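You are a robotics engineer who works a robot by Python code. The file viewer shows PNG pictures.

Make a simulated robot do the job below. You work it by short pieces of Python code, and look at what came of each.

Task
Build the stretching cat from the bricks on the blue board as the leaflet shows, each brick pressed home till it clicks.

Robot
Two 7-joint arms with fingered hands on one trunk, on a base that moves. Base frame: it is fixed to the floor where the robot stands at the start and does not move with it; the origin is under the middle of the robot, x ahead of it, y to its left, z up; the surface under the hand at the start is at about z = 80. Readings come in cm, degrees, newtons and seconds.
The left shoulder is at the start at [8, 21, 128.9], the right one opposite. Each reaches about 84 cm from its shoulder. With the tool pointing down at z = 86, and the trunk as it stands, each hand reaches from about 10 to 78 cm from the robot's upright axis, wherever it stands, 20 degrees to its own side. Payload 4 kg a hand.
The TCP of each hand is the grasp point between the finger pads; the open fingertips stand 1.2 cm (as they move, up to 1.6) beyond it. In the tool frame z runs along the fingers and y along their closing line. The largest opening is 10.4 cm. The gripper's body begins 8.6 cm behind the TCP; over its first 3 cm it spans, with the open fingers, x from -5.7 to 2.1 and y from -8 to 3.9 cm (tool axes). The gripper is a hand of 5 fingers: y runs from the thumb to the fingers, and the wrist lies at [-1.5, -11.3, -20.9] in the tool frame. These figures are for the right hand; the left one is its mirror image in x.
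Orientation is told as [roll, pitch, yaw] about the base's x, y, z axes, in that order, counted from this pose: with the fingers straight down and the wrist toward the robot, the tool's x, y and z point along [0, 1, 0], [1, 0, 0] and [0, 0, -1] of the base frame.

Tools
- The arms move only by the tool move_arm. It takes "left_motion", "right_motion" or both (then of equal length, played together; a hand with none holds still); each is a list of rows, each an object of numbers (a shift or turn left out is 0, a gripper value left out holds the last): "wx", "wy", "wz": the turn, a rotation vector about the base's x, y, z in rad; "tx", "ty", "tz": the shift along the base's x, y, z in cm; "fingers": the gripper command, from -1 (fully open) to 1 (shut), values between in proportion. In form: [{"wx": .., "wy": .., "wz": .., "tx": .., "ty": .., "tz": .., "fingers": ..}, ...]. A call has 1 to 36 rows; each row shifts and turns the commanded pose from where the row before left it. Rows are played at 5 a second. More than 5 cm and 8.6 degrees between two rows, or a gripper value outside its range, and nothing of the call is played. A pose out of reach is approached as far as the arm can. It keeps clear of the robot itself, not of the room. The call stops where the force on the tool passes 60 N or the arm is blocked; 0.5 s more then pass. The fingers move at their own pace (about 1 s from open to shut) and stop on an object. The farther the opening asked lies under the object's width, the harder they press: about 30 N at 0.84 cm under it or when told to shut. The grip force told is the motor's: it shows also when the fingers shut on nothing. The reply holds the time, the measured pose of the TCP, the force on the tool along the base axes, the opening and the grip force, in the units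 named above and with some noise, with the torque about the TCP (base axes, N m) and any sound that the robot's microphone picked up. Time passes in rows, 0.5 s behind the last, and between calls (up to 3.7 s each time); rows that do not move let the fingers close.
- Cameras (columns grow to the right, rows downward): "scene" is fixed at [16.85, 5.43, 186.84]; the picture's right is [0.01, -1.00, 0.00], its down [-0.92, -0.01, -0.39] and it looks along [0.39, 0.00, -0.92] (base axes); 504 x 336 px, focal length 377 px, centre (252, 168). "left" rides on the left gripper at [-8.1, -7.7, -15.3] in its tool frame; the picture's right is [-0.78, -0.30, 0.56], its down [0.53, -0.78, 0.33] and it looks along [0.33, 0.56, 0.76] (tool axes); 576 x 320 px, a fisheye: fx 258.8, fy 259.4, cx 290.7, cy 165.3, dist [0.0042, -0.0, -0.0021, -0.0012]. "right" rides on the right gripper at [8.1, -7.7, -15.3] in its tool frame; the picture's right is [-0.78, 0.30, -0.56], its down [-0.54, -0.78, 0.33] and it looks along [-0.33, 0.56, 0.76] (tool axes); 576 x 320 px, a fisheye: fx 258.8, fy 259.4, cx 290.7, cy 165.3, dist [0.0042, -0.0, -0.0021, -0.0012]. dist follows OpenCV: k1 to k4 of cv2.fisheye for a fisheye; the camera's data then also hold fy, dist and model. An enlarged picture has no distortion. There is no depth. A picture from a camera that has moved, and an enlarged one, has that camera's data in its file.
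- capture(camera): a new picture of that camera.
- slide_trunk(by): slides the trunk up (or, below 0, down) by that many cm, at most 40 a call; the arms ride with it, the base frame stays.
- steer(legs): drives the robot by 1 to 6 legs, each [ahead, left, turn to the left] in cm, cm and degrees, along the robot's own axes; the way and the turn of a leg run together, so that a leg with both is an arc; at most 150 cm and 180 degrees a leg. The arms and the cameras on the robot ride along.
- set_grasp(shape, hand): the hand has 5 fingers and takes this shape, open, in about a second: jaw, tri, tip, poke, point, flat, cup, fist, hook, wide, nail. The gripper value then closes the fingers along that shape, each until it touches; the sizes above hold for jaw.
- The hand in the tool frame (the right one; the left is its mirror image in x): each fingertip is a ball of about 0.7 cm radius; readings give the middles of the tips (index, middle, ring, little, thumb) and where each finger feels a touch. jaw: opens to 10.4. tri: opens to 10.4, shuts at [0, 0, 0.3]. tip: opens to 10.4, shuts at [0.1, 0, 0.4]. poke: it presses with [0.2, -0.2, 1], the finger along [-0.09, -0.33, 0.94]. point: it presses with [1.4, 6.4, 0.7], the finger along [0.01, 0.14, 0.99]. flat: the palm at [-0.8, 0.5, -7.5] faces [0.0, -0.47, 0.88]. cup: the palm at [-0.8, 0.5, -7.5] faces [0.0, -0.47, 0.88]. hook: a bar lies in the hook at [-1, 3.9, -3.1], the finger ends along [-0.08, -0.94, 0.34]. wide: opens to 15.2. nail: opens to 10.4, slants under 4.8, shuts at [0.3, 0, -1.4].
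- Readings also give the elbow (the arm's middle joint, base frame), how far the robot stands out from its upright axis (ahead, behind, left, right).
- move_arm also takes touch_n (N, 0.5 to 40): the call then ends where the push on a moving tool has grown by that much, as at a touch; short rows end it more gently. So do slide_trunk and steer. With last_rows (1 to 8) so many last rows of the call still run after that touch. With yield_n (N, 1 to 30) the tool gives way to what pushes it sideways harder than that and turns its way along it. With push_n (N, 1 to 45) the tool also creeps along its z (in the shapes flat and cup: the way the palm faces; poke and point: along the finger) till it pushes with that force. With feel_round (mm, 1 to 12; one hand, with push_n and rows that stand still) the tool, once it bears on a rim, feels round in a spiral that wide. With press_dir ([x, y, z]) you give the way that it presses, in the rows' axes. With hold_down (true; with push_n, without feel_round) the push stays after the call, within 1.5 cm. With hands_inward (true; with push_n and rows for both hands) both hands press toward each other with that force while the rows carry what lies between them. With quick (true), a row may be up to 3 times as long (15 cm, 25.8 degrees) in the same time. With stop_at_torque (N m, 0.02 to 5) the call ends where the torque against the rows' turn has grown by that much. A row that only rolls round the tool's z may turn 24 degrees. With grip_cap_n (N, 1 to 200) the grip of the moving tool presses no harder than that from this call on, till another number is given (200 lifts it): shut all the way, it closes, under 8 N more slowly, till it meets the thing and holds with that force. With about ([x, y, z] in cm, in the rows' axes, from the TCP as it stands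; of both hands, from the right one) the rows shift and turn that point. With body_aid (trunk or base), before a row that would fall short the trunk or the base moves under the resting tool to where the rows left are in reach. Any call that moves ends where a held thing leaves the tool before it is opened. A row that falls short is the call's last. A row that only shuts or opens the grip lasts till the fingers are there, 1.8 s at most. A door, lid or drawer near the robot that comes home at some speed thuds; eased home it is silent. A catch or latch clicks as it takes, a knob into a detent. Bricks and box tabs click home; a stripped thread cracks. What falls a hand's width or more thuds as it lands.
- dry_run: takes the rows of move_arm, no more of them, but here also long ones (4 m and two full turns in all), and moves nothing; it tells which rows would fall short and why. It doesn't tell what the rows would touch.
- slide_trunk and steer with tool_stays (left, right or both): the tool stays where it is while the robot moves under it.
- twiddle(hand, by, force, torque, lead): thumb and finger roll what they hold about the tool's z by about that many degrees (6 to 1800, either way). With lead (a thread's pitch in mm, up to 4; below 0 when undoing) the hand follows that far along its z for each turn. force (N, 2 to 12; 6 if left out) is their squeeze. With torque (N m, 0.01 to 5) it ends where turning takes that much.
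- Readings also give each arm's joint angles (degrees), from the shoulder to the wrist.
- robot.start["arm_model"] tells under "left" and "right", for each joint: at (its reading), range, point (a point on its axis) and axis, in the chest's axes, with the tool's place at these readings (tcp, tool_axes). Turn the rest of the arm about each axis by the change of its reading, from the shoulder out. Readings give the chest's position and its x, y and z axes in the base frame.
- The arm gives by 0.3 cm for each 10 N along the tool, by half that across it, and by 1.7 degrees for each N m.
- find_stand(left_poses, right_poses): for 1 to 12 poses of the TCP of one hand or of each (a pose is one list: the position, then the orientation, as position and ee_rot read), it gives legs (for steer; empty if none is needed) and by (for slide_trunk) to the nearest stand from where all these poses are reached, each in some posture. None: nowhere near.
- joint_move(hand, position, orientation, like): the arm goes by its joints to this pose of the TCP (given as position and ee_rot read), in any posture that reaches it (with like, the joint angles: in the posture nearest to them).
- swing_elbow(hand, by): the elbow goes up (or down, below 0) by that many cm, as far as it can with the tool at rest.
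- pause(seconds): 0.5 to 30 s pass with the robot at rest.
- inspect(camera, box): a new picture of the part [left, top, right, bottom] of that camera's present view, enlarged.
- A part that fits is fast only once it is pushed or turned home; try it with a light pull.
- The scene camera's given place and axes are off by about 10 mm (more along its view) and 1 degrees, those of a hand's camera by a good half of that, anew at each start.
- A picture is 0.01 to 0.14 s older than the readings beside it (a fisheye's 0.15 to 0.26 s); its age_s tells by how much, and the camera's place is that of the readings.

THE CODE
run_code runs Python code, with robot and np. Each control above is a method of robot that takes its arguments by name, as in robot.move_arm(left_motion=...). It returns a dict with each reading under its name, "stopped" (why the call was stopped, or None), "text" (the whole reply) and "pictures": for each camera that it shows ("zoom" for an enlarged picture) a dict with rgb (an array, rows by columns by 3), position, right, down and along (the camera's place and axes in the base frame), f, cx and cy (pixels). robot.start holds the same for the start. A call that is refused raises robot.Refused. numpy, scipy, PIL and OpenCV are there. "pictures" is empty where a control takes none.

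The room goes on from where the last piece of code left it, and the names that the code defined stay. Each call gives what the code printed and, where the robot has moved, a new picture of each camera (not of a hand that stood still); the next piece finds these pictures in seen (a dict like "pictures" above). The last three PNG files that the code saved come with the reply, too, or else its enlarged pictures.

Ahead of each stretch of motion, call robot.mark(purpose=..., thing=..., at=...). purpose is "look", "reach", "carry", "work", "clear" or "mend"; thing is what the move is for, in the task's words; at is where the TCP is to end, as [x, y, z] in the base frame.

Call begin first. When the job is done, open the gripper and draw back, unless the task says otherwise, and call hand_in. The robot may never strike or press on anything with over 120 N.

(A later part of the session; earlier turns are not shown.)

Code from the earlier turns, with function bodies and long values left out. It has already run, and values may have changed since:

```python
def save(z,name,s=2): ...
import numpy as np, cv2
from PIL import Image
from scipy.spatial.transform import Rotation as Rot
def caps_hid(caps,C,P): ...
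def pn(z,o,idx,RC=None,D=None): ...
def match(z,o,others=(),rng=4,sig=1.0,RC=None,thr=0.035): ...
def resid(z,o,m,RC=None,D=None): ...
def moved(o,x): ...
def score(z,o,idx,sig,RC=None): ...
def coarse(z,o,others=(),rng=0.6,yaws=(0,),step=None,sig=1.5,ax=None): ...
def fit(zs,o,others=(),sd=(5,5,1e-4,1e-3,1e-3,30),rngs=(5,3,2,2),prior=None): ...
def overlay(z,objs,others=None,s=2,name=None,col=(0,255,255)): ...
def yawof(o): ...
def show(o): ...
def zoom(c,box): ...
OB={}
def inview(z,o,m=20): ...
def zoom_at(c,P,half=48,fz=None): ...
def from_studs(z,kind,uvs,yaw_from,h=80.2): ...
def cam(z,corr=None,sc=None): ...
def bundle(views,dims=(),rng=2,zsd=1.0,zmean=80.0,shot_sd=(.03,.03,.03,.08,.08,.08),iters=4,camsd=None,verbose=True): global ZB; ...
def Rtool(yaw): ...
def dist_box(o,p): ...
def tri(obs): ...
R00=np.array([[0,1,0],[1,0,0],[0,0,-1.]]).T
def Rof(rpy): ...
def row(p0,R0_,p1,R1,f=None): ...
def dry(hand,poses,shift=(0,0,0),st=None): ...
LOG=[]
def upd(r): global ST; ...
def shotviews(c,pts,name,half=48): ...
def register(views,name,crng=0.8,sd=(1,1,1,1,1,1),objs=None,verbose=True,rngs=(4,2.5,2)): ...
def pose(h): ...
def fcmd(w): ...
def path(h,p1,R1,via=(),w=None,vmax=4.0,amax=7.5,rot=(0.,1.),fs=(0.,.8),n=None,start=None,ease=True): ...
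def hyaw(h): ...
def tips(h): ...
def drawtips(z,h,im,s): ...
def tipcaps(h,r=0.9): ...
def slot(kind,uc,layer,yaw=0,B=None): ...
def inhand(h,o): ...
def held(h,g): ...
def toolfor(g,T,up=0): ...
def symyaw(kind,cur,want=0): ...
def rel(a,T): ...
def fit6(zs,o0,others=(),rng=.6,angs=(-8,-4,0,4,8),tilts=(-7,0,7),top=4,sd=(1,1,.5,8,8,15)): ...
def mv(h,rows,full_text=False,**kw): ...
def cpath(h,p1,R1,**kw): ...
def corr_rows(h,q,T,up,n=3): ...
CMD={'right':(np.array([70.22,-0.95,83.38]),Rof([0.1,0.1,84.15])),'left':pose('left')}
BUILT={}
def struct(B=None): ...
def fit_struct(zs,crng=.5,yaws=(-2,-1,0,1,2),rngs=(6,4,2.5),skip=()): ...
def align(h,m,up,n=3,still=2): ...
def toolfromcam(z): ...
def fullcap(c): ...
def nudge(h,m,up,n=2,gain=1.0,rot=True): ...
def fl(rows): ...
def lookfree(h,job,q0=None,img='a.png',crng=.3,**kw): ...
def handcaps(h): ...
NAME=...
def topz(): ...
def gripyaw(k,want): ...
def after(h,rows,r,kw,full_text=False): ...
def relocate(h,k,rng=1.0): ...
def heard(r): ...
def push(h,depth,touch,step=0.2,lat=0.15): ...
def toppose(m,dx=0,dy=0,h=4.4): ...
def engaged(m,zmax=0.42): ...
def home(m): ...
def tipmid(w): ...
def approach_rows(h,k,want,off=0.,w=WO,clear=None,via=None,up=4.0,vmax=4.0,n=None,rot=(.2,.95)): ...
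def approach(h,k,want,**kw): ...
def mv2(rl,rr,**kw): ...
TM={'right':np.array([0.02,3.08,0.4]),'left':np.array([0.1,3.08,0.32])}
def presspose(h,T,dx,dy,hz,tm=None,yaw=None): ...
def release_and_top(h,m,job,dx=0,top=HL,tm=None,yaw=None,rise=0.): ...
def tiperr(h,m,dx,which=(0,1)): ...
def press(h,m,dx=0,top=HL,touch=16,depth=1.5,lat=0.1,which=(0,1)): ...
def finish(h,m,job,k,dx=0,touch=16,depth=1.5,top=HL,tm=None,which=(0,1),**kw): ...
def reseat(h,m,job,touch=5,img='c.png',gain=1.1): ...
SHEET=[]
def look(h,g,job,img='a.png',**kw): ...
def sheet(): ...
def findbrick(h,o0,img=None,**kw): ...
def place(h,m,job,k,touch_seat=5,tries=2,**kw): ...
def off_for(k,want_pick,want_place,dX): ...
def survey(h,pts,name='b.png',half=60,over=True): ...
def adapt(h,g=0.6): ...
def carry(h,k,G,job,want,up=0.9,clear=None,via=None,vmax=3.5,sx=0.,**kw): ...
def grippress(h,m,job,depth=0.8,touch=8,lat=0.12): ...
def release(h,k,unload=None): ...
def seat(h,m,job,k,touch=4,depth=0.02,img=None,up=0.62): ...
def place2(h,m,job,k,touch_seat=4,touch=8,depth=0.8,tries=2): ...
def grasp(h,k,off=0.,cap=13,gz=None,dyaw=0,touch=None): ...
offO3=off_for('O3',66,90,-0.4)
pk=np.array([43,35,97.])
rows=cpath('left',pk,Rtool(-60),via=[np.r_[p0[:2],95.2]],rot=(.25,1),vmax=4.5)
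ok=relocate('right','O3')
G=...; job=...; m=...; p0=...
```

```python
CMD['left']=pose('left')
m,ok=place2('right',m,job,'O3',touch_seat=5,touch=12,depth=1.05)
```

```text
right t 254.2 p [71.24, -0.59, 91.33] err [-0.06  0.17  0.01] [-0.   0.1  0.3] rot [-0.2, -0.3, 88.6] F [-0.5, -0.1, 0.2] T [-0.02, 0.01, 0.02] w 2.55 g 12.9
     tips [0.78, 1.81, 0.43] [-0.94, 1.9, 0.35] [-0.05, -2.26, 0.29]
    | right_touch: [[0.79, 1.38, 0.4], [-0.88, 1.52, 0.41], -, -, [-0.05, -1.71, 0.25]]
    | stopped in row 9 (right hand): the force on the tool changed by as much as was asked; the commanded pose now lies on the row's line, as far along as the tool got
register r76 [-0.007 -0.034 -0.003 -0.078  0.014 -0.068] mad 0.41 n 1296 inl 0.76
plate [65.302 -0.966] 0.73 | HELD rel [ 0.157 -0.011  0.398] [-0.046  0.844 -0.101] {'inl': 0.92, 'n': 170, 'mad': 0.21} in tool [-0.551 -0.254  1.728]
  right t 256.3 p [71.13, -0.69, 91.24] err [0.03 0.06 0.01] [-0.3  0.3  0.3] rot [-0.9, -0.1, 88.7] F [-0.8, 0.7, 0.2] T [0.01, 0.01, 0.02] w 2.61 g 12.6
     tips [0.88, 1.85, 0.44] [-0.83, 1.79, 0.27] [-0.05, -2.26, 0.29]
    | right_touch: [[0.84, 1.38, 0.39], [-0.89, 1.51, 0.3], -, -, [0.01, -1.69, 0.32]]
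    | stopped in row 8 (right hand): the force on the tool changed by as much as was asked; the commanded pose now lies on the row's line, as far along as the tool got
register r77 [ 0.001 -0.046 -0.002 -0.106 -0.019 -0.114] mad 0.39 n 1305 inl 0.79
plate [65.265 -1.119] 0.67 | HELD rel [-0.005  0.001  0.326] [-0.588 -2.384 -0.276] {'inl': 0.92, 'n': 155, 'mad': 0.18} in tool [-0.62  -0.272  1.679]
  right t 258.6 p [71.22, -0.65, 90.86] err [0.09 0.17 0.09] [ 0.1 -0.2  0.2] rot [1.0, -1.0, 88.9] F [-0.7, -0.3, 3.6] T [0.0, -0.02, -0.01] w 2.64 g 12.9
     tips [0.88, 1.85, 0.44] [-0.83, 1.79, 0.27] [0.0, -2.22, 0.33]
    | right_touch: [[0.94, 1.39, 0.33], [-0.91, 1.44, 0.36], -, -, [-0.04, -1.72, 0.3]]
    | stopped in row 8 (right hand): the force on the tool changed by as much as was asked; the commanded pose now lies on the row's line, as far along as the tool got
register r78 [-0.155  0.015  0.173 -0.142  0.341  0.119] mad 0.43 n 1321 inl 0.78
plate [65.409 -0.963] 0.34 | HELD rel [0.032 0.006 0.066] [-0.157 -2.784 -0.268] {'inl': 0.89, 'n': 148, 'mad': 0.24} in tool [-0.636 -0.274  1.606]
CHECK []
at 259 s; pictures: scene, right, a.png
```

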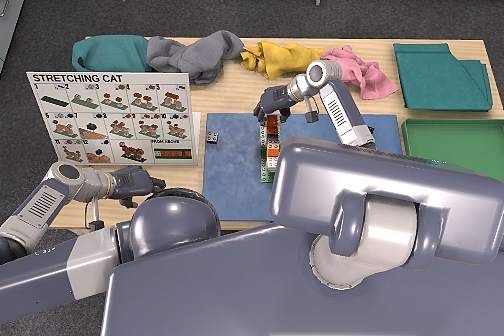

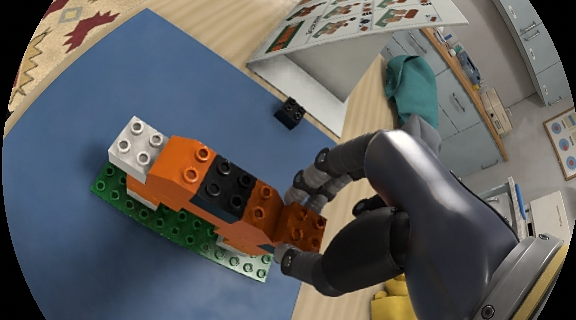

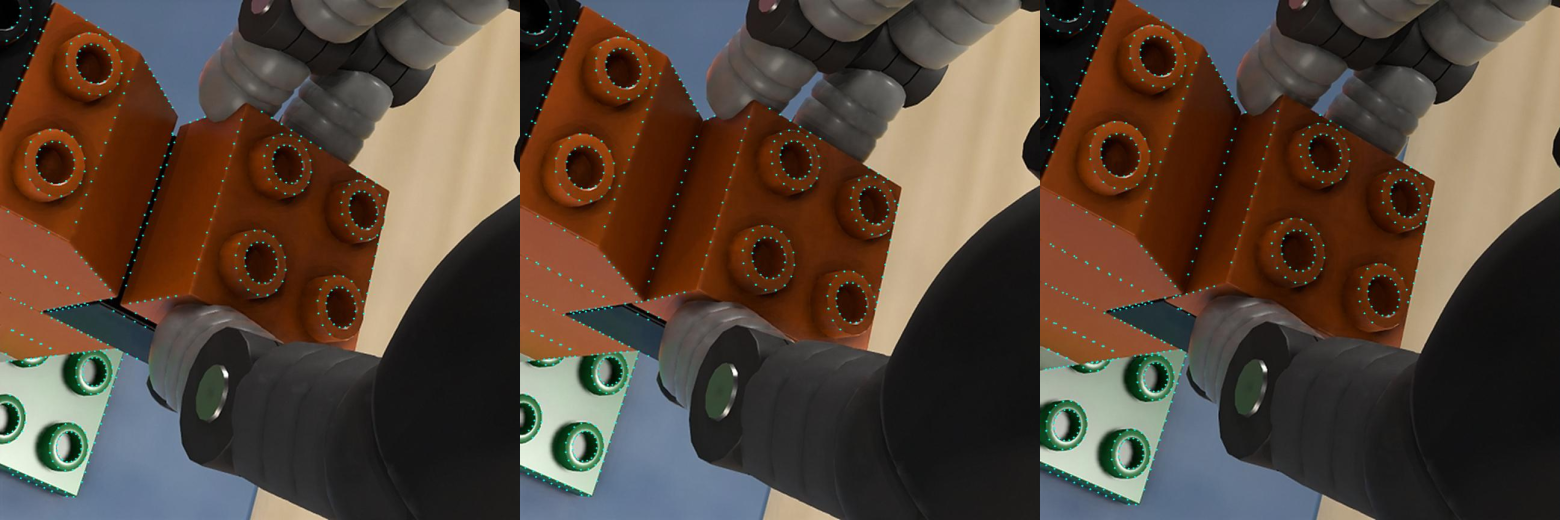

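```python
SHEET.clear()
def rockpress(h,m,job,wy_deg=0,wx_deg=0,depth=0.8,touch=13,tx=0.,lat=0.12):
    s=1 if h=='right' else -1;n=int(np.ceil(depth/0.14));p=pose(h)[0];w=np.radians([wx_deg,wy_deg,0]);d=np.cross(w,p-m['T']['t'])+[tx,-s*lat*depth,0];rows=[]
    for i in range(n):
        f=1/3 if i<3 else 0;rows.append(dict(tx=d[0]*f,ty=d[1]/n,tz=-depth/n+d[2]*f,wx=w[0]*f,wy=w[1]*f))
    r=mv(h,fl(rows),touch_n=touch)
    return look(h,m['g'],job,crng=.3,tilts=(-4,0,4),angs=(0,)),r
m,r=rockpress('right',m,job,wy_deg=4.5,depth=0.75);print(heard(r),home(m))
```

```text
right t 260.1 p [71.22, -0.73, 90.91] err [-0.05  0.18  0.85] [ 0.2 -0.5 -0. ] rot [5.2, -1.0, 88.6] F [-0.8, -0.4, 12.1] T [-0.02, -0.04, 0.04] w 2.71 g 13.0
     tips [0.88, 1.85, 0.44] [-0.83, 1.79, 0.27] [0.0, -2.22, 0.33]
    | right_touch: [[0.95, 1.43, 0.41], [-0.98, 1.42, 0.23], -, -, [0.06, -1.71, 0.3]]
    | heard: pop
register r79 [-0.072 -0.059  0.068 -0.186  0.137 -0.115] mad 0.42 n 1233 inl 0.76
plate [65.311 -0.974] 0.6 | HELD rel [ 0.084 -0.001  0.064] [-0.145 -0.941 -0.301] {'inl': 0.9, 'n': 159, 'mad': 0.22} in tool [-0.693 -0.264  1.484]
['heard: pop'] False
at 260 s; pictures: scene, right, a.png
```

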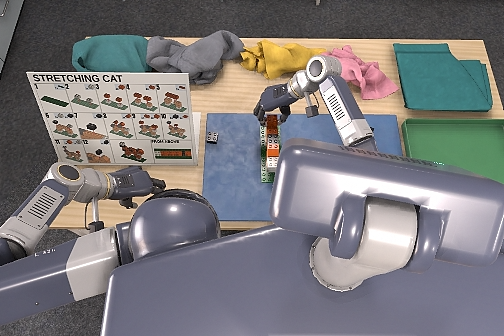

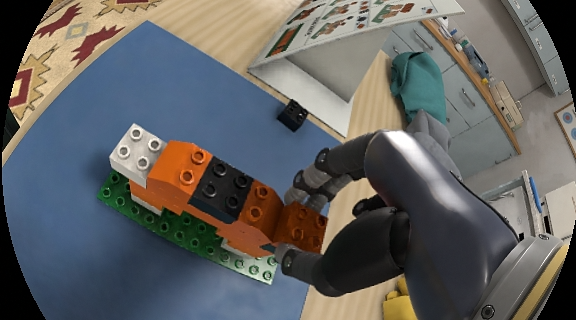

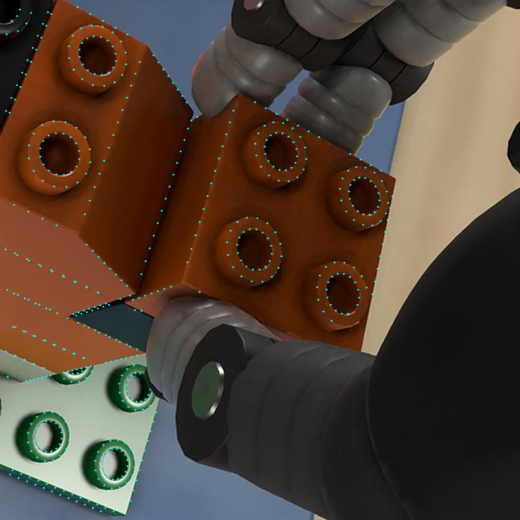

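```python
import glob
import re
fs=sorted(glob.glob('lib*.py'),key=lambda s:int(re.sub(r'\D','',s) or 0))
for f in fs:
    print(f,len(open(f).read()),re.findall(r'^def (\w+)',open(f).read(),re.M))
def src(name):
    out=None
    for f in fs:
        t=open(f).read()
        mm=list(re.finditer(r'^def '+name+r'\(.*?(?=^\S|\Z)',t,re.M|re.S))
        if mm: out=(f,mm[-1].group(0))
    print('#',out[0]);print(out[1]) if out else print(name,'none')
for n in ['survey','lookfree','look','fit6','rel']: 
    try: src(n)
    except Exception as e: print(n,e)
```

```text
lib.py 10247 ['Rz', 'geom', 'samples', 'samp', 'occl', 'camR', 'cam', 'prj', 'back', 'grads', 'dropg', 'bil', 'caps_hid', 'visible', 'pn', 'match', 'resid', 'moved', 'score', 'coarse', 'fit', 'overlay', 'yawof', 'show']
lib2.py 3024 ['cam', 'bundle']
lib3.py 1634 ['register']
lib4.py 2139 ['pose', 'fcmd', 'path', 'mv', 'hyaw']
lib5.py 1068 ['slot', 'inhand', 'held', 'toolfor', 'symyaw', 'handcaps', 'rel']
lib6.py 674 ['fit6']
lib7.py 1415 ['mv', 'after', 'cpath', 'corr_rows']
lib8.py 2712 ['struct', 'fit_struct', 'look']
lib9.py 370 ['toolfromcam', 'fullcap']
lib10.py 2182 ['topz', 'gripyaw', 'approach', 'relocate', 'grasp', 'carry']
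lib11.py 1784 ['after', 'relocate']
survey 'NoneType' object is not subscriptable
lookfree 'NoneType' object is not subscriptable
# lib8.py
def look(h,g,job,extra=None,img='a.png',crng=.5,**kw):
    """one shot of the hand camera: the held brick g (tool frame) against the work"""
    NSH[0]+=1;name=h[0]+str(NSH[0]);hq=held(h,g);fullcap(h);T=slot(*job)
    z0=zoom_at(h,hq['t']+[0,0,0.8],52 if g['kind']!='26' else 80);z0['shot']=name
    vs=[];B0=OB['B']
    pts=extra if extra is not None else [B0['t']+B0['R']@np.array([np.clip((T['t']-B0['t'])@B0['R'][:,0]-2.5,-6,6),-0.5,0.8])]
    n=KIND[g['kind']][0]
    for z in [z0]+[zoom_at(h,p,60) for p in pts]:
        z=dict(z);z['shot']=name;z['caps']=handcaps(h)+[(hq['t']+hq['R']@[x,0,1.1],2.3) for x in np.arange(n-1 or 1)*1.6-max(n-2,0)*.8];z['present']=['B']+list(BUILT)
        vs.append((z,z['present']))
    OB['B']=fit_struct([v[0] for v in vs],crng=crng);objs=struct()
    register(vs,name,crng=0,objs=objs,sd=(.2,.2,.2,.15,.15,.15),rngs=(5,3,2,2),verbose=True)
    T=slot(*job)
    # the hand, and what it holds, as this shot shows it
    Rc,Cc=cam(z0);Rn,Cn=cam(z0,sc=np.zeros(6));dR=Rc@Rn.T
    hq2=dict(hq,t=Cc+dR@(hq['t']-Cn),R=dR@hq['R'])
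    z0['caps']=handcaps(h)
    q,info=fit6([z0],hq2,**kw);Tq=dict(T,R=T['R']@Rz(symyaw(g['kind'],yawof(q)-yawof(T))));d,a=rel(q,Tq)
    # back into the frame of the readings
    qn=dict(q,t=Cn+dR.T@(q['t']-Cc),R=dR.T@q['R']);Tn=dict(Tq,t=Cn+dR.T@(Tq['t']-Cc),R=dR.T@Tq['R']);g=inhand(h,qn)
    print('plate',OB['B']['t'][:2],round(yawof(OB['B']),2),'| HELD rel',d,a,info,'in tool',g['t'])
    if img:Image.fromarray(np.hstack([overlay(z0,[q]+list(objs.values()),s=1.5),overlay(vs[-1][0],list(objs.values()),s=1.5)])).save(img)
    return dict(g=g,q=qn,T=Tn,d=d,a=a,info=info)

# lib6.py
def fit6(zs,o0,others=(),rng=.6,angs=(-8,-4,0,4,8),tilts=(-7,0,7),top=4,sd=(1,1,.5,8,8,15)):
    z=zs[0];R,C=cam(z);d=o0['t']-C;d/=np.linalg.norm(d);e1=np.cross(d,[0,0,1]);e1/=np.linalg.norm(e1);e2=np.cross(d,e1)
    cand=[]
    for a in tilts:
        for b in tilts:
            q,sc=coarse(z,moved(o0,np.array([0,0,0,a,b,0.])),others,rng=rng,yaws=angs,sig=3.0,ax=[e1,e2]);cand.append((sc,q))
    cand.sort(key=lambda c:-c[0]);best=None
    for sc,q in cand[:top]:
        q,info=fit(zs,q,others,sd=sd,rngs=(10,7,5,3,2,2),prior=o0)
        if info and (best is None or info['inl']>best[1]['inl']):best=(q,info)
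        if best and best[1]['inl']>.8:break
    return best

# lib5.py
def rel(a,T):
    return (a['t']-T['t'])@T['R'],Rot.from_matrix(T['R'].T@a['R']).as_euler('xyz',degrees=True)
at 260 s; pictures: none, as the robot has not moved
```

```python
import inspect as I
    
print(BUILT); print(show(OB['B']))
print(CMD['right'],CMD['left'][0])
```

```text
{'W1': ('22', 2.5, 0, 0), 'W4': ('22', 8.5, 0, 0), 'O2': ('22', 2.5, 1, 0), 'O1': ('22', 8.5, 1, 0), 'T1': ('23', 8, 2, 0), 'T2': ('23', 3, 2, 0), 'L': ('26', 5.5, 3, 0), 'W2': ('22', 9.5, 3, 0), 'K3': ('22', 1.5, 3, 0), 'K2': ('22', 5.5, 4, 0), 'S2': ('sl', 3.5, 4, 0), 'S1': ('sl', 7.5, 4, 180)}
base t=[65.311 -0.974 80.763] rpy=[-0.   0.   0.6]
(array([71.267, -0.907, 90.064]), array([[-0.995,  0.024, -0.1  ],
       [ 0.023,  1.   ,  0.016],
       [ 0.1  ,  0.014, -0.995]])) [45.01 31.63 96.86]
at 260 s; pictures: none, as the robot has not moved
```

```python
Tk=slot(*BUILT['K3']);c=Tk['t']+[0,0,1.5]
fullcap('right');fullcap('left');fullcap('scene')
zr=zoom_at('right',c,60);zl=zoom_at('left',c,36)
S_=struct()
Image.fromarray(np.hstack([zr['rgb'],overlay(zr,list(S_.values()),s=1)])).save('a.png')
Image.fromarray(np.hstack([zl['rgb'],overlay(zl,list(S_.values()),s=1)])).save('b.png')
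print(zr['rgb'].shape,zl['rgb'].shape)
try:
    zs=zoom_at('scene',c,28);save(zs,'c.png',s=1)
except Exception as e: print(e)
```

```text
(576, 576, 3) (576, 576, 3)
at 260 s; pictures: a.png, b.png, c.png
```

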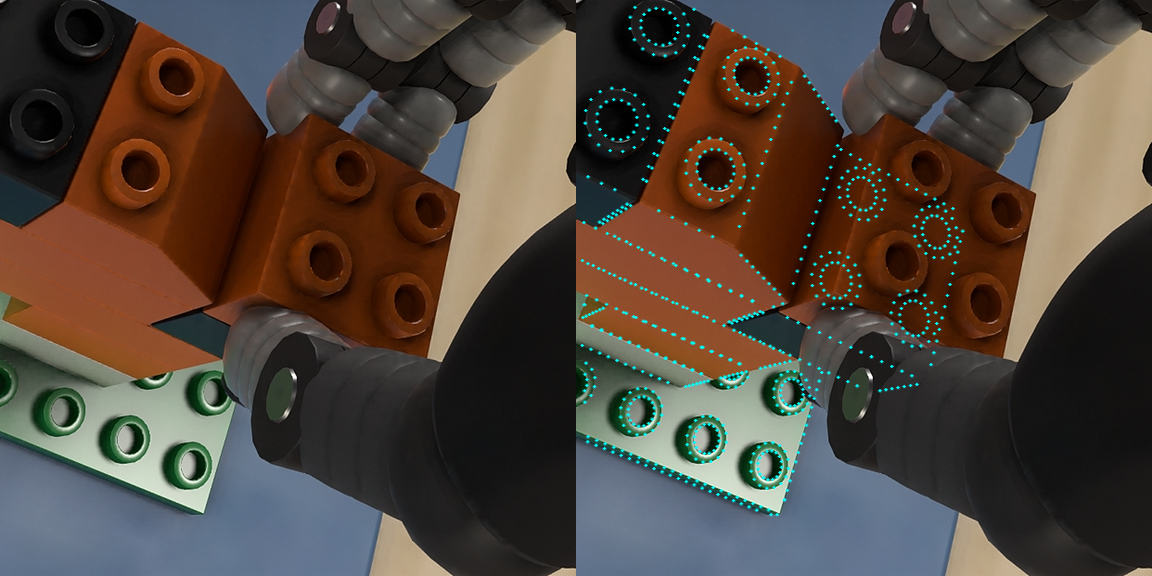

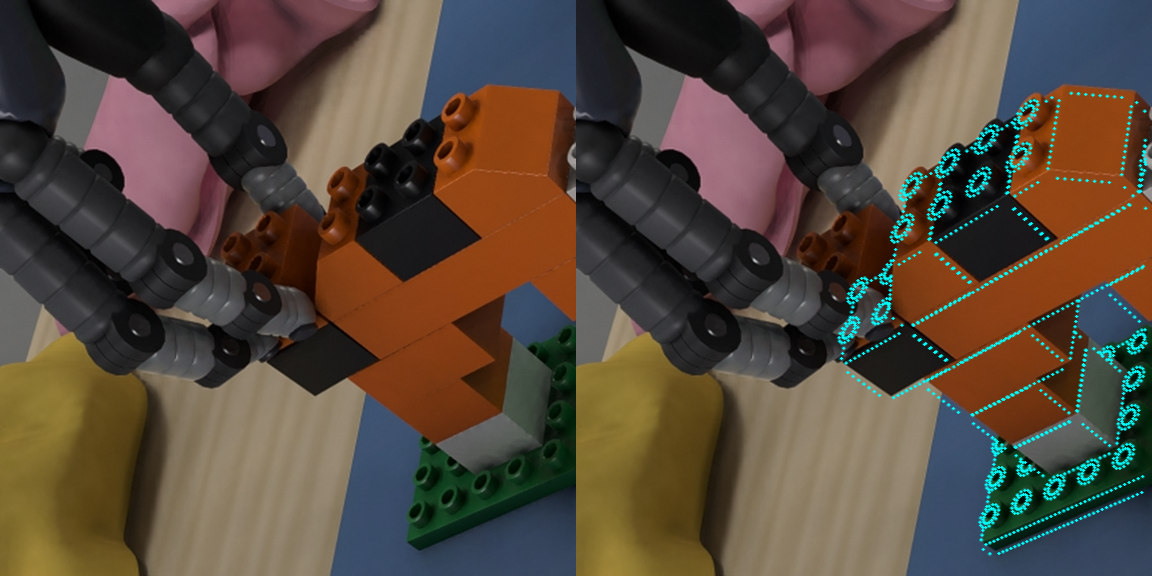

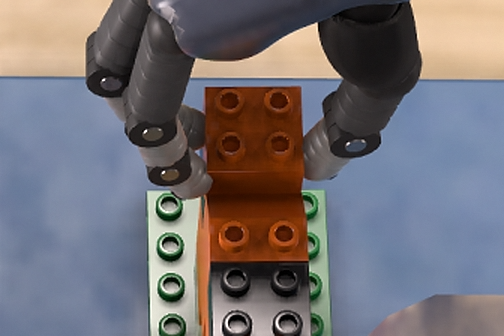

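```python
Bk=OB['B']
def P_(u,y,z): return OB['B']['t']+OB['B']['R']@np.array([(5.5-u)*1.6,y,z])
B2=survey('left',[P_(1.8,1.6,7.3),P_(3,1.6,2.5),P_(7,1.6,6)],name='a.png',half=26)
z=zoom_at('left',P_(1.6,1.6,7.5),18);im=z['rgb'].astype(float)/255;Image.fromarray((im**0.6*255).astype(np.uint8)).resize((1000,1000),Image.BICUBIC).save('b.png')
z=zoom_at('right',P_(2,-1.6,8.0),26);im=z['rgb'].astype(float)/255;Image.fromarray((im**0.7*255).astype(np.uint8)).resize((1000,1000),Image.BICUBIC).save('c.png')
```

```text
register l80 [ 0.108 -0.131  0.147 -0.055 -0.094 -0.154] mad 0.41 n 3544 inl 0.69
W1 [-0.09  0.09  0.1 ] [0.3 0.3 0.3] {'inl': 0.97, 'n': 172, 'mad': 0.23}
W4 [-0.02  0.03  0.06] [ 0.   0.2 -0. ] {'inl': 0.95, 'n': 58, 'mad': 0.18}
O1 [0.   0.01 0.02] [-0.7 -0.4  0.1] {'inl': 0.92, 'n': 92, 'mad': 0.18}
T1 [ 0.03 -0.07 -0.03] [-0.3  0.5  0.1] {'inl': 0.73, 'n': 109, 'mad': 0.34}
T2 [ 0.04 -0.05  0.  ] [-0.9 -0.7 -0. ] {'inl': 0.85, 'n': 170, 'mad': 0.19}
L [-0.11  0.13  0.08] [ 0.7 -0.6  0.2] {'inl': 0.83, 'n': 274, 'mad': 0.42}
W2 [ 0.01 -0.01 -0.  ] [-0.3 -0.   0.1] {'inl': 0.93, 'n': 216, 'mad': 0.19}
K3 [-0.01  0.02  0.  ] [-0.2  0.2  1.1] {'inl': 0.31, 'n': 118, 'mad': 0.27}
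K2 [ 0.02  0.02 -0.  ] [ 0.7 -0.6  0.3] {'inl': 0.66, 'n': 327, 'mad': 0.51}
S2 [ 0.12 -0.11 -0.06] [ 0.5 -0.1 -0.4] {'inl': 0.63, 'n': 169, 'mad': 0.36}
S1 [-0.02  0.02 -0.01] [-0.1  0.2  0.3] {'inl': 1.0, 'n': 19, 'mad': 0.21}
at 260 s; pictures: a.png, b.png, c.png
```

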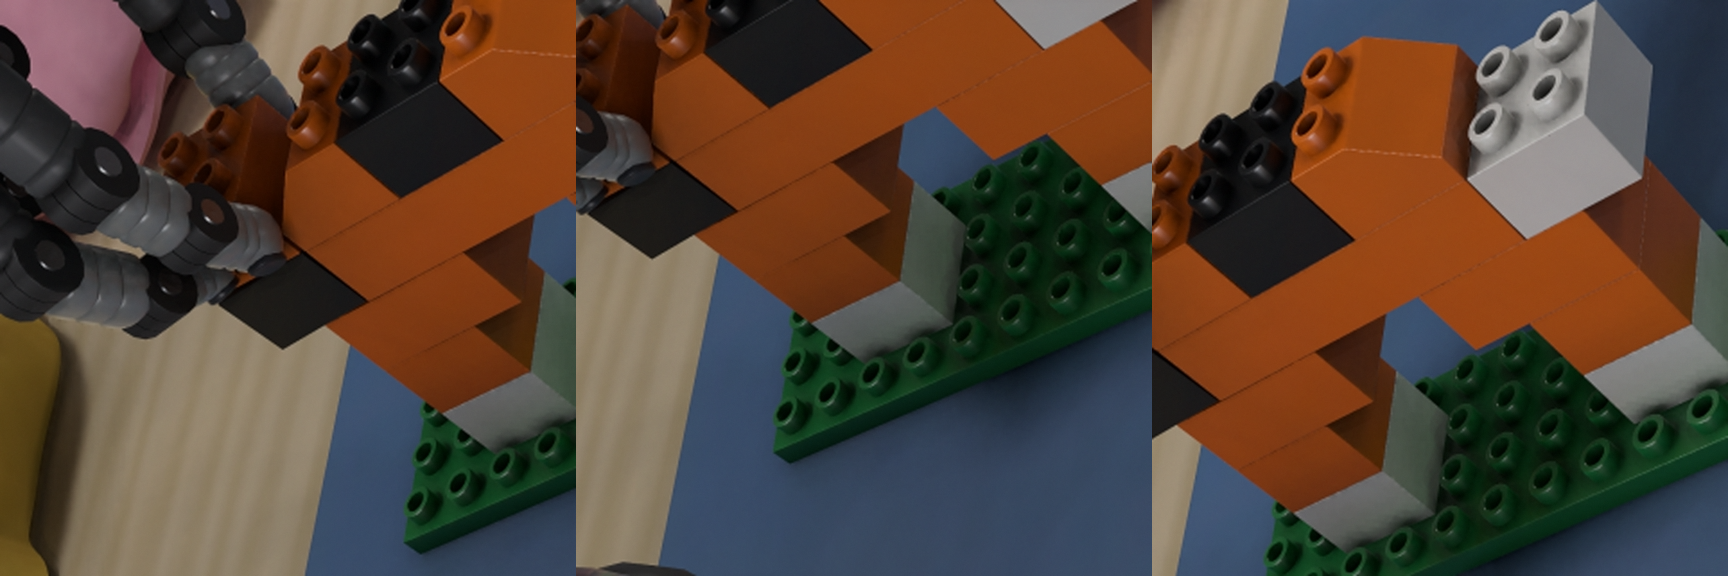

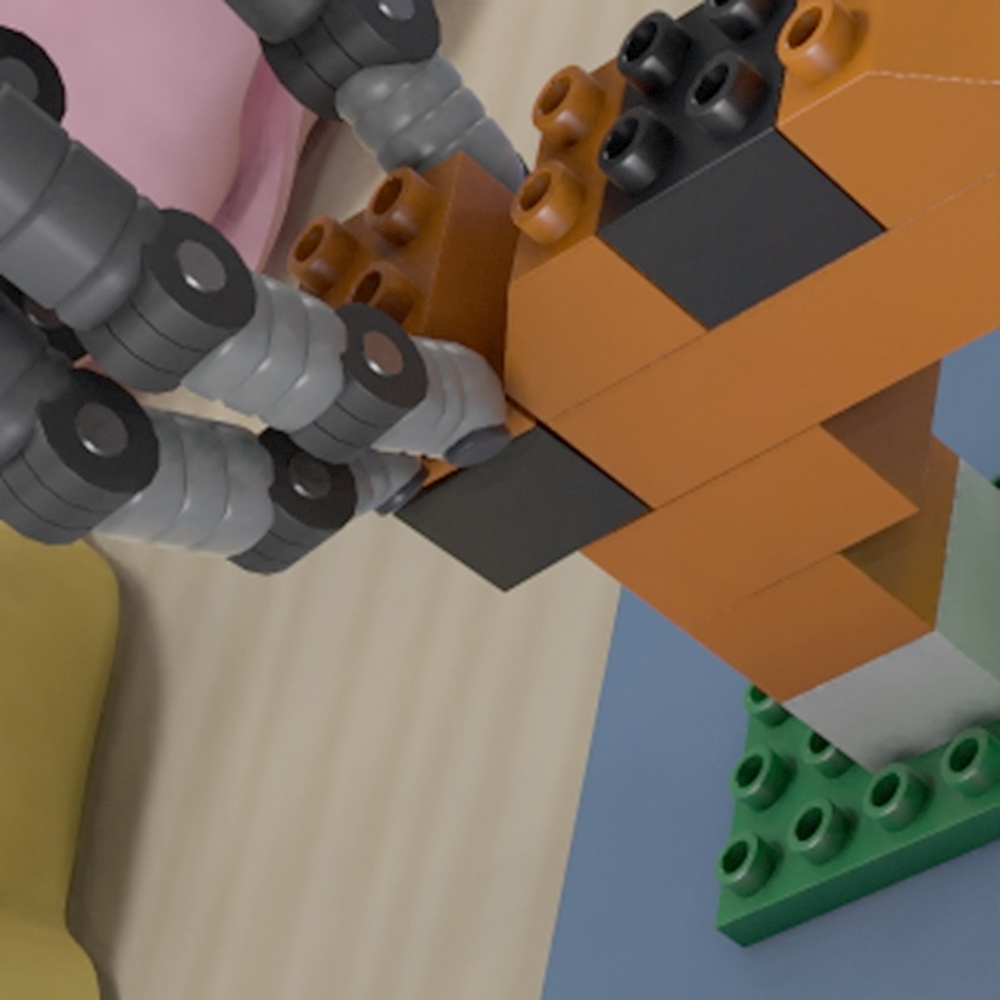

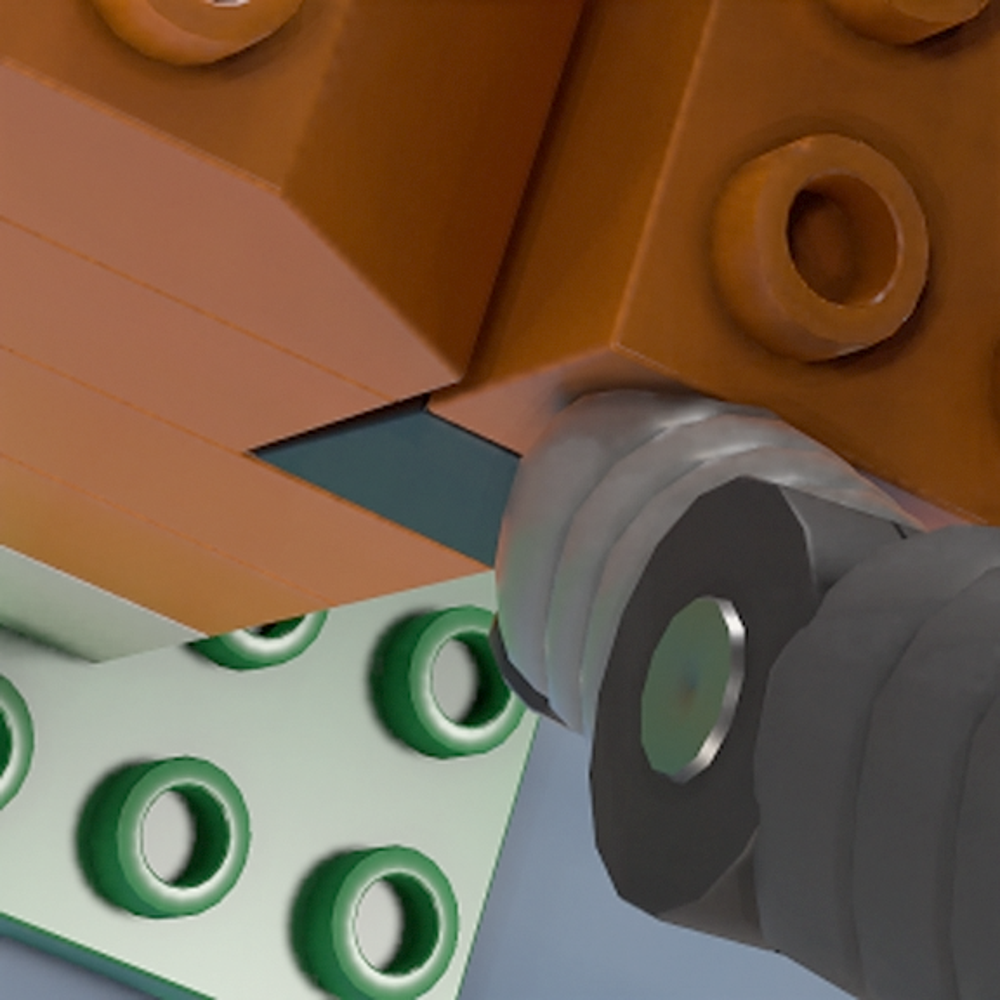

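```python
edge=P_(1.5,0,0.64+3*1.92)
print('edge',edge)
for r in LOG[-8:]:
    h='right';F=np.array(r[h+'_contact_force']);T=np.array(r[h+'_wrist_torque']);p=np.array(r[h+'_position'])
    M=T*100+np.cross(p-edge,F)
    print(r['t'],p,r[h+'_ee_rot'],'F',F,'T',T,'M_edge(on tool) Ncm',M.round(1),r['stopped'],heard(r))
print(LOG[-1]['text'])
# noise of the readings in free air
import collections
A=np.array([np.r_[r['left_contact_force'],r['left_wrist_torque']] for r in LOG[-25:]]);print(A.mean(0),A.std(0))
```

```text
edge [71.711 -0.907 87.163]
240.7 [ 67.3  -35.75  86.56] [0.0, -0.2, 65.5] F [ 0.8  0.6 -0.6] T [-0.01 -0.01 -0.01] M_edge(on tool) Ncm [20.3 -4.1 24.2] None []
245.1 [ 67.33 -35.67  86.54] [0.0, -0.2, 65.5] F [-0.8  0.3 -0.6] T [-0.02  0.04 -0.01] M_edge(on tool) Ncm [ 19.    1.9 -30.1] None []
248.4 [ 67.32 -35.6   82.67] [0.0, -0.2, 65.5] F [0.9 0.8 0.1] T [ 0.   -0.06 -0.02] M_edge(on tool) Ncm [ 0.1 -9.6 25.7] None []
251.7 [71.53 -0.64 91.86] [0.0, 0.0, 90.6] F [ 0.8  0.5 -0.8] T [-0.02  0.01  0.01] M_edge(on tool) Ncm [-4.6  4.6  0.7] None []
254.2 [71.24 -0.59 91.33] [-0.2, -0.3, 88.6] F [-0.5 -0.1  0.2] T [-0.02  0.01  0.02] M_edge(on tool) Ncm [-1.5 -1.   2.2] stopped in row 9 (right hand): the force on the tool changed by as much as was asked; the commanded pose now lies on the row's line, as far along as the tool got []
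256.3 [71.13 -0.69 91.24] [-0.9, -0.1, 88.7] F [-0.8  0.7  0.2] T [0.01 0.01 0.02] M_edge(on tool) Ncm [-1.8 -2.1  1.8] stopped in row 8 (right hand): the force on the tool changed by as much as was asked; the commanded pose now lies on the row's line, as far along as the tool got []
258.6 [71.22 -0.65 90.86] [1.0, -1.0, 88.9] F [-0.7 -0.3  3.6] T [ 0.   -0.02 -0.01] M_edge(on tool) Ncm [ 2.  -2.8 -0.7] stopped in row 8 (right hand): the force on the tool changed by as much as was asked; the commanded pose now lies on the row's line, as far along as the tool got []
260.1 [71.22 -0.73 90.91] [5.2, -1.0, 88.6] F [-0.8 -0.4 12.1] T [-0.02 -0.04  0.04] M_edge(on tool) Ncm [ 1.6 -1.1  4.3] None ['heard: pop']
t: 260.1
left_position: [44.93, 31.61, 96.77]
left_ee_rot: [0.1, -0.2, -65.1]
left_contact_force: [-0.2, -0.1, -0.4]
left_wrist_torque: [0.01, 0.0, -0.05]
left_gripper_width: 4.7
left_grip_force: 0.0
left_shape: tri
left_fingertips: [[-0.95, 2.96, 0.49], [0.93, 2.98, 0.27], [2.49, -0.74, -5.59], [3.6, -0.85, -6.19], [0.01, -3.11, 0.31]]
left_joint angles: [106.8, 102.5, -127.4, 108.6, 141.0, -47.2, -101.9]
left_elbow: [17.97, 43.54, 136.89]
right_position: [71.22, -0.73, 90.91]
right_ee_rot: [5.2, -1.0, 88.6]
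right_contact_force: [-0.8, -0.4, 12.1]
right_wrist_torque: [-0.02, -0.04, 0.04]
right_gripper_width: 2.71
right_grip_force: 13.0
right_shape: tri
right_fingertips: [[0.88, 1.85, 0.44], [-0.83, 1.79, 0.27], [-2.53, -0.36, -6.54], [-3.63, -0.62, -6.92], [0.0, -2.22, 0.33]]
right_touch: [[0.95, 1.43, 0.41], [-0.98, 1.42, 0.23], -, -, [0.06, -1.71, 0.3]]
right_joint angles: [-7.7, 43.1, -17.3, 55.0, 48.6, -85.0, -64.5]
right_elbow: [47.05, -23.97, 105.87]
right joints allow a turn about the tool's z of: [180.0, -40.0]
trunk travel left (down, up): [-66.6, 17.4]
robot x, y, heading: [19.96, -4.93, 0.0]
stands out: [59.1, 27.0, 54.3, 28.1]
chest position: [20.09, -4.86, 129.09]
chest axes: [[1.0, -0.0002, -0.0004], [0.0002, 1.0, -0.0013], [0.0004, 0.0013, 1.0]]
heard: pop
[-0.     0.004  0.6    0.     0.004  0.002] [0.364 0.591 2.844 0.019 0.021 0.021]
at 260 s; pictures: none, as the robot has not moved
```

```python
for i,r in enumerate(LOG):
    if 'rows' not in r: continue
    h=r['rows'][0];F=np.array(r[h+'_contact_force'])
    if np.linalg.norm(F)>2.5 or heard(r): print(i,h[0],r['t'],r[h+'_position'],'F',F,'T',r[h+'_wrist_torque'],'g',r[h+'_grip_force'],r['rows'][2],heard(r),(r['stopped'] or '')[:60])
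print(sorted(glob.glob('*.png')))
```

```text
16 r 26.8 [70.05, -1.18, 83.37] F [0.2 1.1 2.6] T [-0.07, 0.01, 0.03] g 9.9 {'touch_n': 4} [] 
17 r 28.3 [70.2, -1.07, 82.9] F [1.  2.7 6. ] T [-0.15, 0.01, 0.02] g 9.3 {'touch_n': 18} [] 
18 r 29.4 [70.26, -1.24, 83.11] F [ 0.2 -0.1  8.3] T [0.23, -0.06, -0.06] g 0.1 {} [] 
23 r 38.6 [69.68, -1.05, 83.95] F [0.  1.6 6.6] T [0.2, 0.04, 0.03] g 3.2 {'grip_cap_n': 4} [] 
26 r 42.6 [70.1, -0.59, 83.87] F [0.7 2.6 3.8] T [-0.13, -0.02, 0.02] g 4.0 {'touch_n': 3} [] 
30 r 47.6 [70.37, -0.9, 85.0] F [0.  2.3 5.9] T [-0.14, -0.01, 0.03] g 0.1 {'touch_n': 10} [] 
31 r 48.7 [70.39, -0.8, 84.92] F [ 0.9 -0.4  3.1] T [0.02, 0.02, -0.01] g 0.1 {'touch_n': 12} ['heard: click'] stopped in row 3 (right hand): the force on the tool changed
33 r 52.9 [62.96, -13.0, 82.77] F [-1.2  2.2  4.1] T [0.2, 0.06, -0.07] g 9.1 {'grip_cap_n': 10} [] 
35 r 56.4 [60.67, -0.32, 83.72] F [0.2 2.7 3.8] T [0.14, -0.01, -0.04] g 10.1 {'touch_n': 4} [] 
36 r 57.9 [60.64, -0.45, 82.99] F [0.6 3.  9.9] T [0.32, 0.01, 0.08] g 9.9 {'touch_n': 12} [] 
38 r 63.2 [60.7, -0.53, 84.48] F [-0.5  2.8 20.7] T [0.14, -0.09, 0.16] g 7.3 {'touch_n': 16} ['heard: click'] 
40 r 68.7 [74.16, -17.48, 82.66] F [-0.8  3.7  6. ] T [0.16, 0.04, -0.04] g 1.4 {'grip_cap_n': 8} [] 
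46 r 83.0 [70.16, -3.22, 86.96] F [ 0.4 -0.7  3. ] T [0.04, -0.02, 0.0] g 0.0 {'touch_n': 16} ['heard: click'] stopped in row 8 (right hand): the force on the tool changed
54 l 105.0 [60.45, 2.04, 86.71] F [-0.9  1.2  5.7] T [-0.12, -0.01, 0.03] g 0.1 {'touch_n': 16} ['heard: click'] stopped in row 9 (left hand): the force on the tool changed 
60 l 120.3 [60.78, 2.15, 88.66] F [1.7 1.6 3. ] T [-0.08, 0.0, 0.04] g 0.1 {'touch_n': 16} ['heard: click'] stopped in row 9 (left hand): the force on the tool changed 
66 r 138.2 [70.38, -3.9, 88.54] F [ 1.4 -0.4  4.7] T [0.13, -0.02, -0.02] g 0.0 {'touch_n': 16} ['heard: click'] stopped in row 9 (right hand): the force on the tool changed
70 l 148.3 [65.37, -1.03, 89.36] F [-0.1  0.   6.2] T [0.05, -0.03, -0.04] g 7.7 {'touch_n': 7} [] 
72 l 155.2 [65.34, 2.32, 90.54] F [0.4 2.4 4.6] T [-0.15, -0.03, 0.04] g 0.1 {'touch_n': 26} ['heard: click'] stopped in row 12 (left hand): the force on the tool changed
77 r 168.8 [59.45, -0.87, 88.82] F [-1.4 -0.3  7.6] T [0.01, -0.05, -0.01] g 7.9 {'touch_n': 8} ['heard: click'] 
83 r 181.8 [71.41, -0.6, 88.92] F [0.2 1.  5.8] T [-0.04, 0.05, 0.02] g 7.9 {'touch_n': 8} ['heard: click'] 
90 r 198.6 [65.36, -0.72, 90.45] F [-2.4 -0.8 15.2] T [-0.02, 0.03, 0.02] g 13.3 {'touch_n': 14} ['heard: click'] 
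96 r 216.2 [68.29, -0.86, 90.85] F [-0.7 -1.2  4.6] T [-0.02, -0.02, 0.02] g 13.2 {'touch_n': 5} [] 
97 r 218.1 [68.4, -0.59, 90.18] F [-1.6  0.9 15.2] T [0.01, -0.05, 0.04] g 13.3 {'touch_n': 14} ['heard: click'] 
105 l 239.2 [62.33, -0.99, 90.31] F [-0.4 -0.3 14.3] T [0.01, 0.0, 0.01] g 13.2 {'touch_n': 14} ['heard: click'] 
112 r 258.6 [71.22, -0.65, 90.86] F [-0.7 -0.3  3.6] T [0.0, -0.02, -0.01] g 12.9 {'touch_n': 12} [] stopped in row 8 (right hand): the force on the tool changed
113 r 260.1 [71.22, -0.73, 90.91] F [-0.8 -0.4 12.1] T [-0.02, -0.04, 0.04] g 13.0 {'touch_n': 13} ['heard: pop'] 
['a.png', 'b.png', 'board.png', 'c.png', 'leaf.png']
at 260 s; pictures: none, as the robot has not moved
```

```python
h='right';p=pose(h)[0]
robot.mark(purpose='mend',thing='black and orange 2x2 bricks of the tail',at=(p+[-0.15,0,-0.15]).tolist())
w=np.radians(-4.4)
rows=[dict(wy=w/3,tx=-0.06,tz=-0.10,ty=-0.01) for _ in range(3)]+[dict(tz=-0.16,ty=-0.018) for _ in range(4)]
r=mv(h,fl(rows)+[{},{}],touch_n=14)
m=look(h,m['g'],job,crng=.3,tilts=(-4,0,4),angs=(0,))
def gam(z,name,g=.65,s=900): Image.fromarray(((z['rgb']/255.)**g*255).astype(np.uint8)).resize((s,s),Image.BICUBIC).save(name)
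fullcap('left');gam(zoom_at('left',P_(1.6,1.6,7.5),18),'b.png');gam(zoom_at('right',P_(2,-1.6,8.0),26),'c.png')
```

```text
right t 262.1 p [71.12, -0.67, 89.72] err [0.03 0.34 0.6 ] [ 0.4 -0.2  0.3] rot [1.1, -1.3, 89.0] F [-0.3, 2.4, 12.3] T [0.03, -0.01, -0.05] w 2.77 g 12.9
     tips [0.89, 1.77, 0.45] [-0.92, 1.97, 0.24] [-0.11, -2.24, 0.14]
    | right_mean force: [-0.04, 1.74, 12.69]
    | right_touch: [[0.96, 1.36, 0.35], [-0.9, 1.47, 0.29], -, -, [-0.1, -1.69, 0.31]]
    | heard: click
register r81 [-0.102 -0.058  0.031 -0.157  0.224 -0.129] mad 0.43 n 1269 inl 0.78
plate [65.354 -0.98 ] 0.56 | HELD rel [ 0.013 -0.002  0.065] [-0.063 -2.597 -0.23 ] {'inl': 0.9, 'n': 160, 'mad': 0.26} in tool [-0.618 -0.223  0.645]
at 262 s; pictures: scene, right, a.png, b.png, c.png
```

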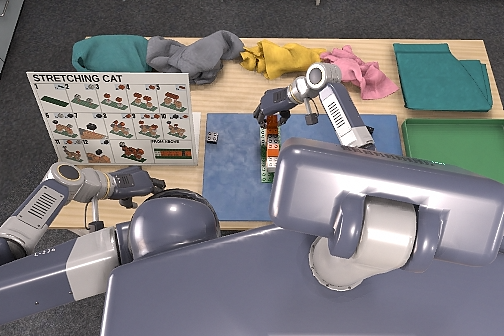

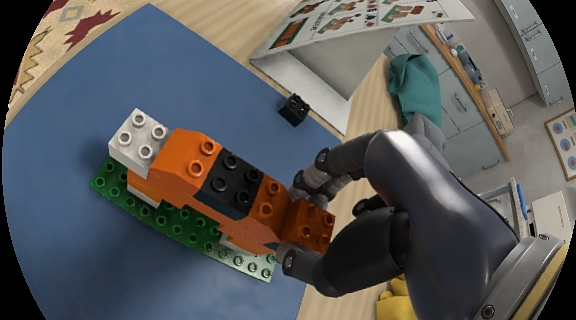

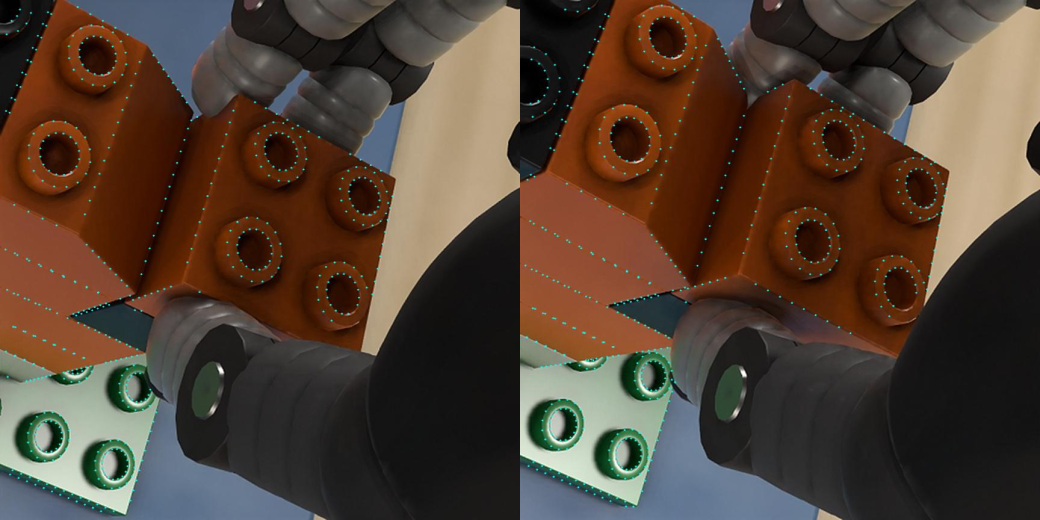

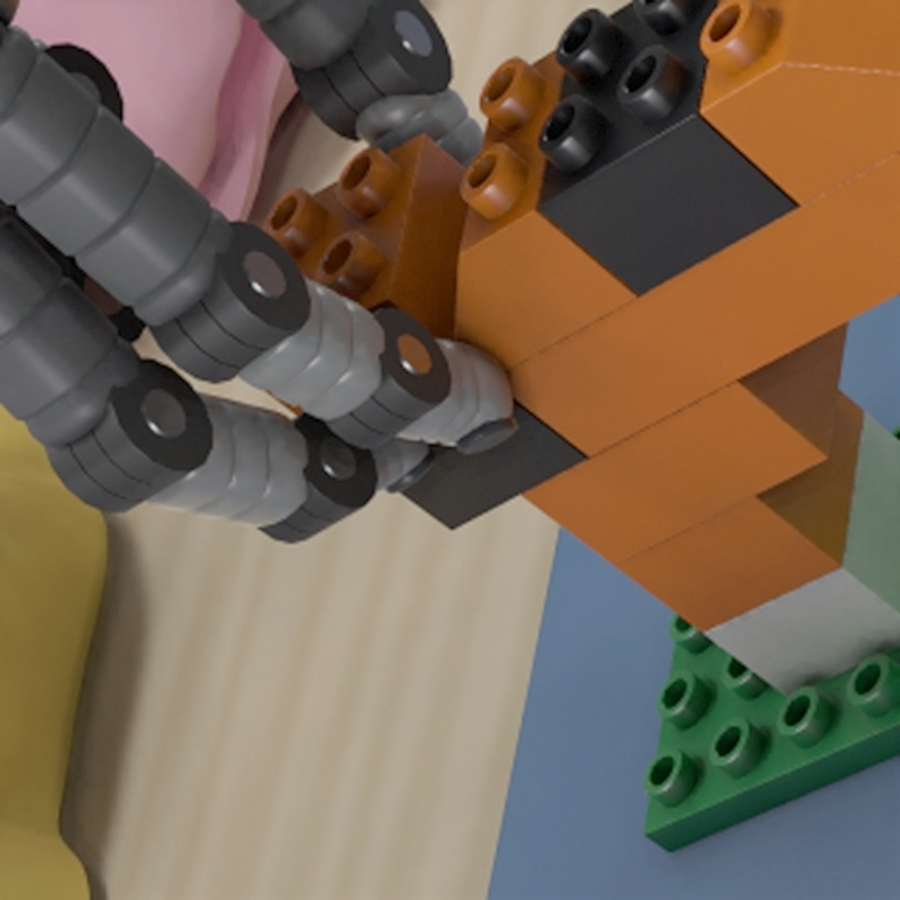

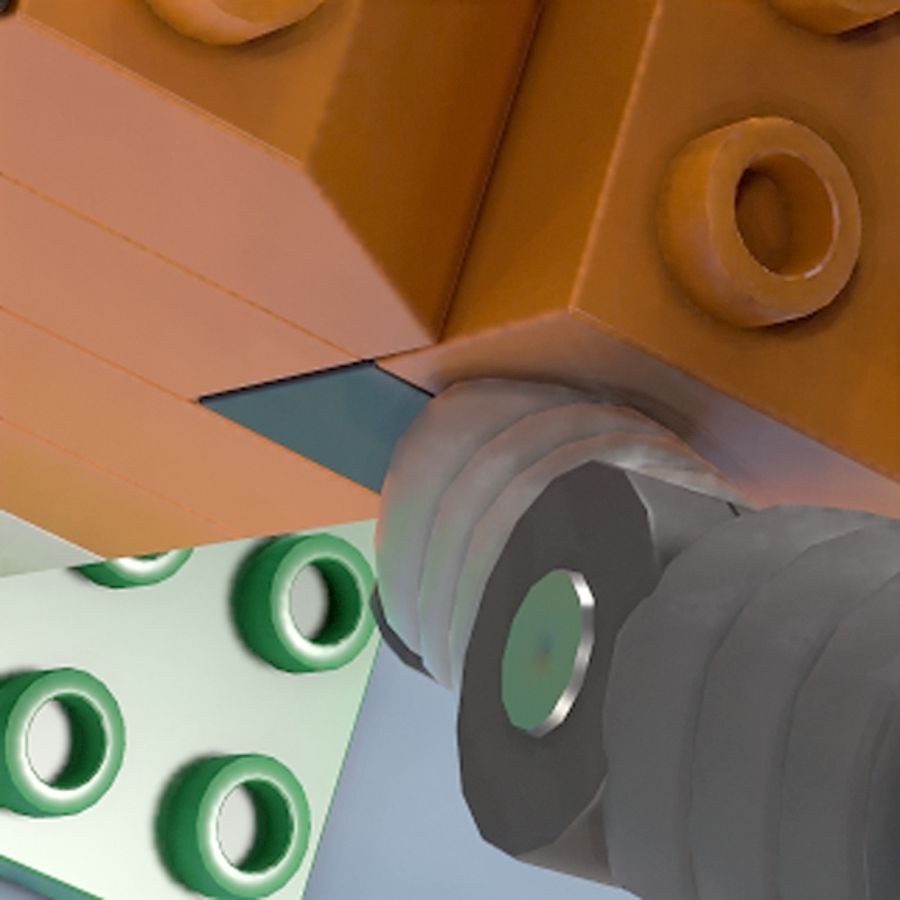

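```python
print(TM); src('cpath'); src('path'); src('mv')
for i in (29,30,31,37,38,45,46,65,66):
    r=LOG[i];print(i,r['right_position'],r['right_ee_rot'],r['right_contact_force'],r['right_wrist_torque'],r['right_fingertips'][:2],r['right_gripper_width'],r.get('right_touch'))
```

```text
{'right': array([0.02, 3.08, 0.4 ]), 'left': array([0.1 , 3.08, 0.32])}
# lib7.py
# lib4.py
# lib7.py
29 [70.31, -1.11, 85.99] [0.3, 0.3, 89.7] [0.0, 0.5, -0.1] [-0.02, -0.03, 0.01] [[0.83, 0.98, 0.37], [-0.92, 1.12, 0.26]] 0.95 None
30 [70.37, -0.9, 85.0] [0.0, -0.2, 89.8] [0.0, 2.3, 5.9] [-0.14, -0.01, 0.03] [[0.79, 0.99, 0.38], [-0.91, 1.04, 0.32]] 0.66 [[0.67, 1.08, 1.12], [-1.21, 0.83, 1.16], None, None, None]
31 [70.39, -0.8, 84.92] [0.1, 0.0, 89.8] [0.9, -0.4, 3.1] [0.02, 0.02, -0.01] [[0.93, 1.04, 0.41], [-0.88, 1.09, 0.35]] 0.63 [[0.62, 1.19, 1.12], [-1.09, 0.83, 1.05], None, None, None]
37 [60.59, -0.77, 85.79] [0.0, 0.5, 89.2] [0.2, 0.1, 0.1] [-0.03, 0.03, -0.03] [[0.81, 1.38, 0.37], [-0.88, 1.4, 0.42]] 1.51 None
38 [60.7, -0.53, 84.48] [-0.5, -0.3, 89.3] [-0.5, 2.8, 20.7] [0.14, -0.09, 0.16] [[0.82, 0.65, 0.36], [-0.87, 0.71, -0.01]] 0.83 None
45 [70.11, -3.34, 87.61] [-0.1, 0.2, 89.5] [-0.3, 0.8, 0.3] [-0.02, 0.01, -0.02] [[0.85, 1.88, 0.47], [-0.95, 1.87, 0.43]] 2.47 None
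46 [70.16, -3.22, 86.96] [-0.3, -0.5, 89.7] [0.4, -0.7, 3.0] [0.04, -0.02, 0.0] [[0.92, 1.96, 0.56], [-0.95, 1.87, 0.43]] 2.37 [None, [-1.19, 1.69, 1.15], None, None, None]
65 [70.45, -3.84, 89.88] [0.6, 0.0, 90.9] [0.0, 0.4, 0.4] [-0.02, 0.01, -0.03] [[0.88, 2.97, 0.37], [-0.84, 3.02, 0.39]] 4.75 None
66 [70.38, -3.9, 88.54] [-0.1, -0.9, 90.8] [1.4, -0.4, 4.7] [0.13, -0.02, -0.02] [[0.8, 3.12, 0.45], [-0.75, 3.23, 0.59]] 4.66 [[0.79, 3.33, 1.02], [-0.87, 3.17, 0.98], None, None, None]
at 262 s; pictures: none, as the robot has not moved
```

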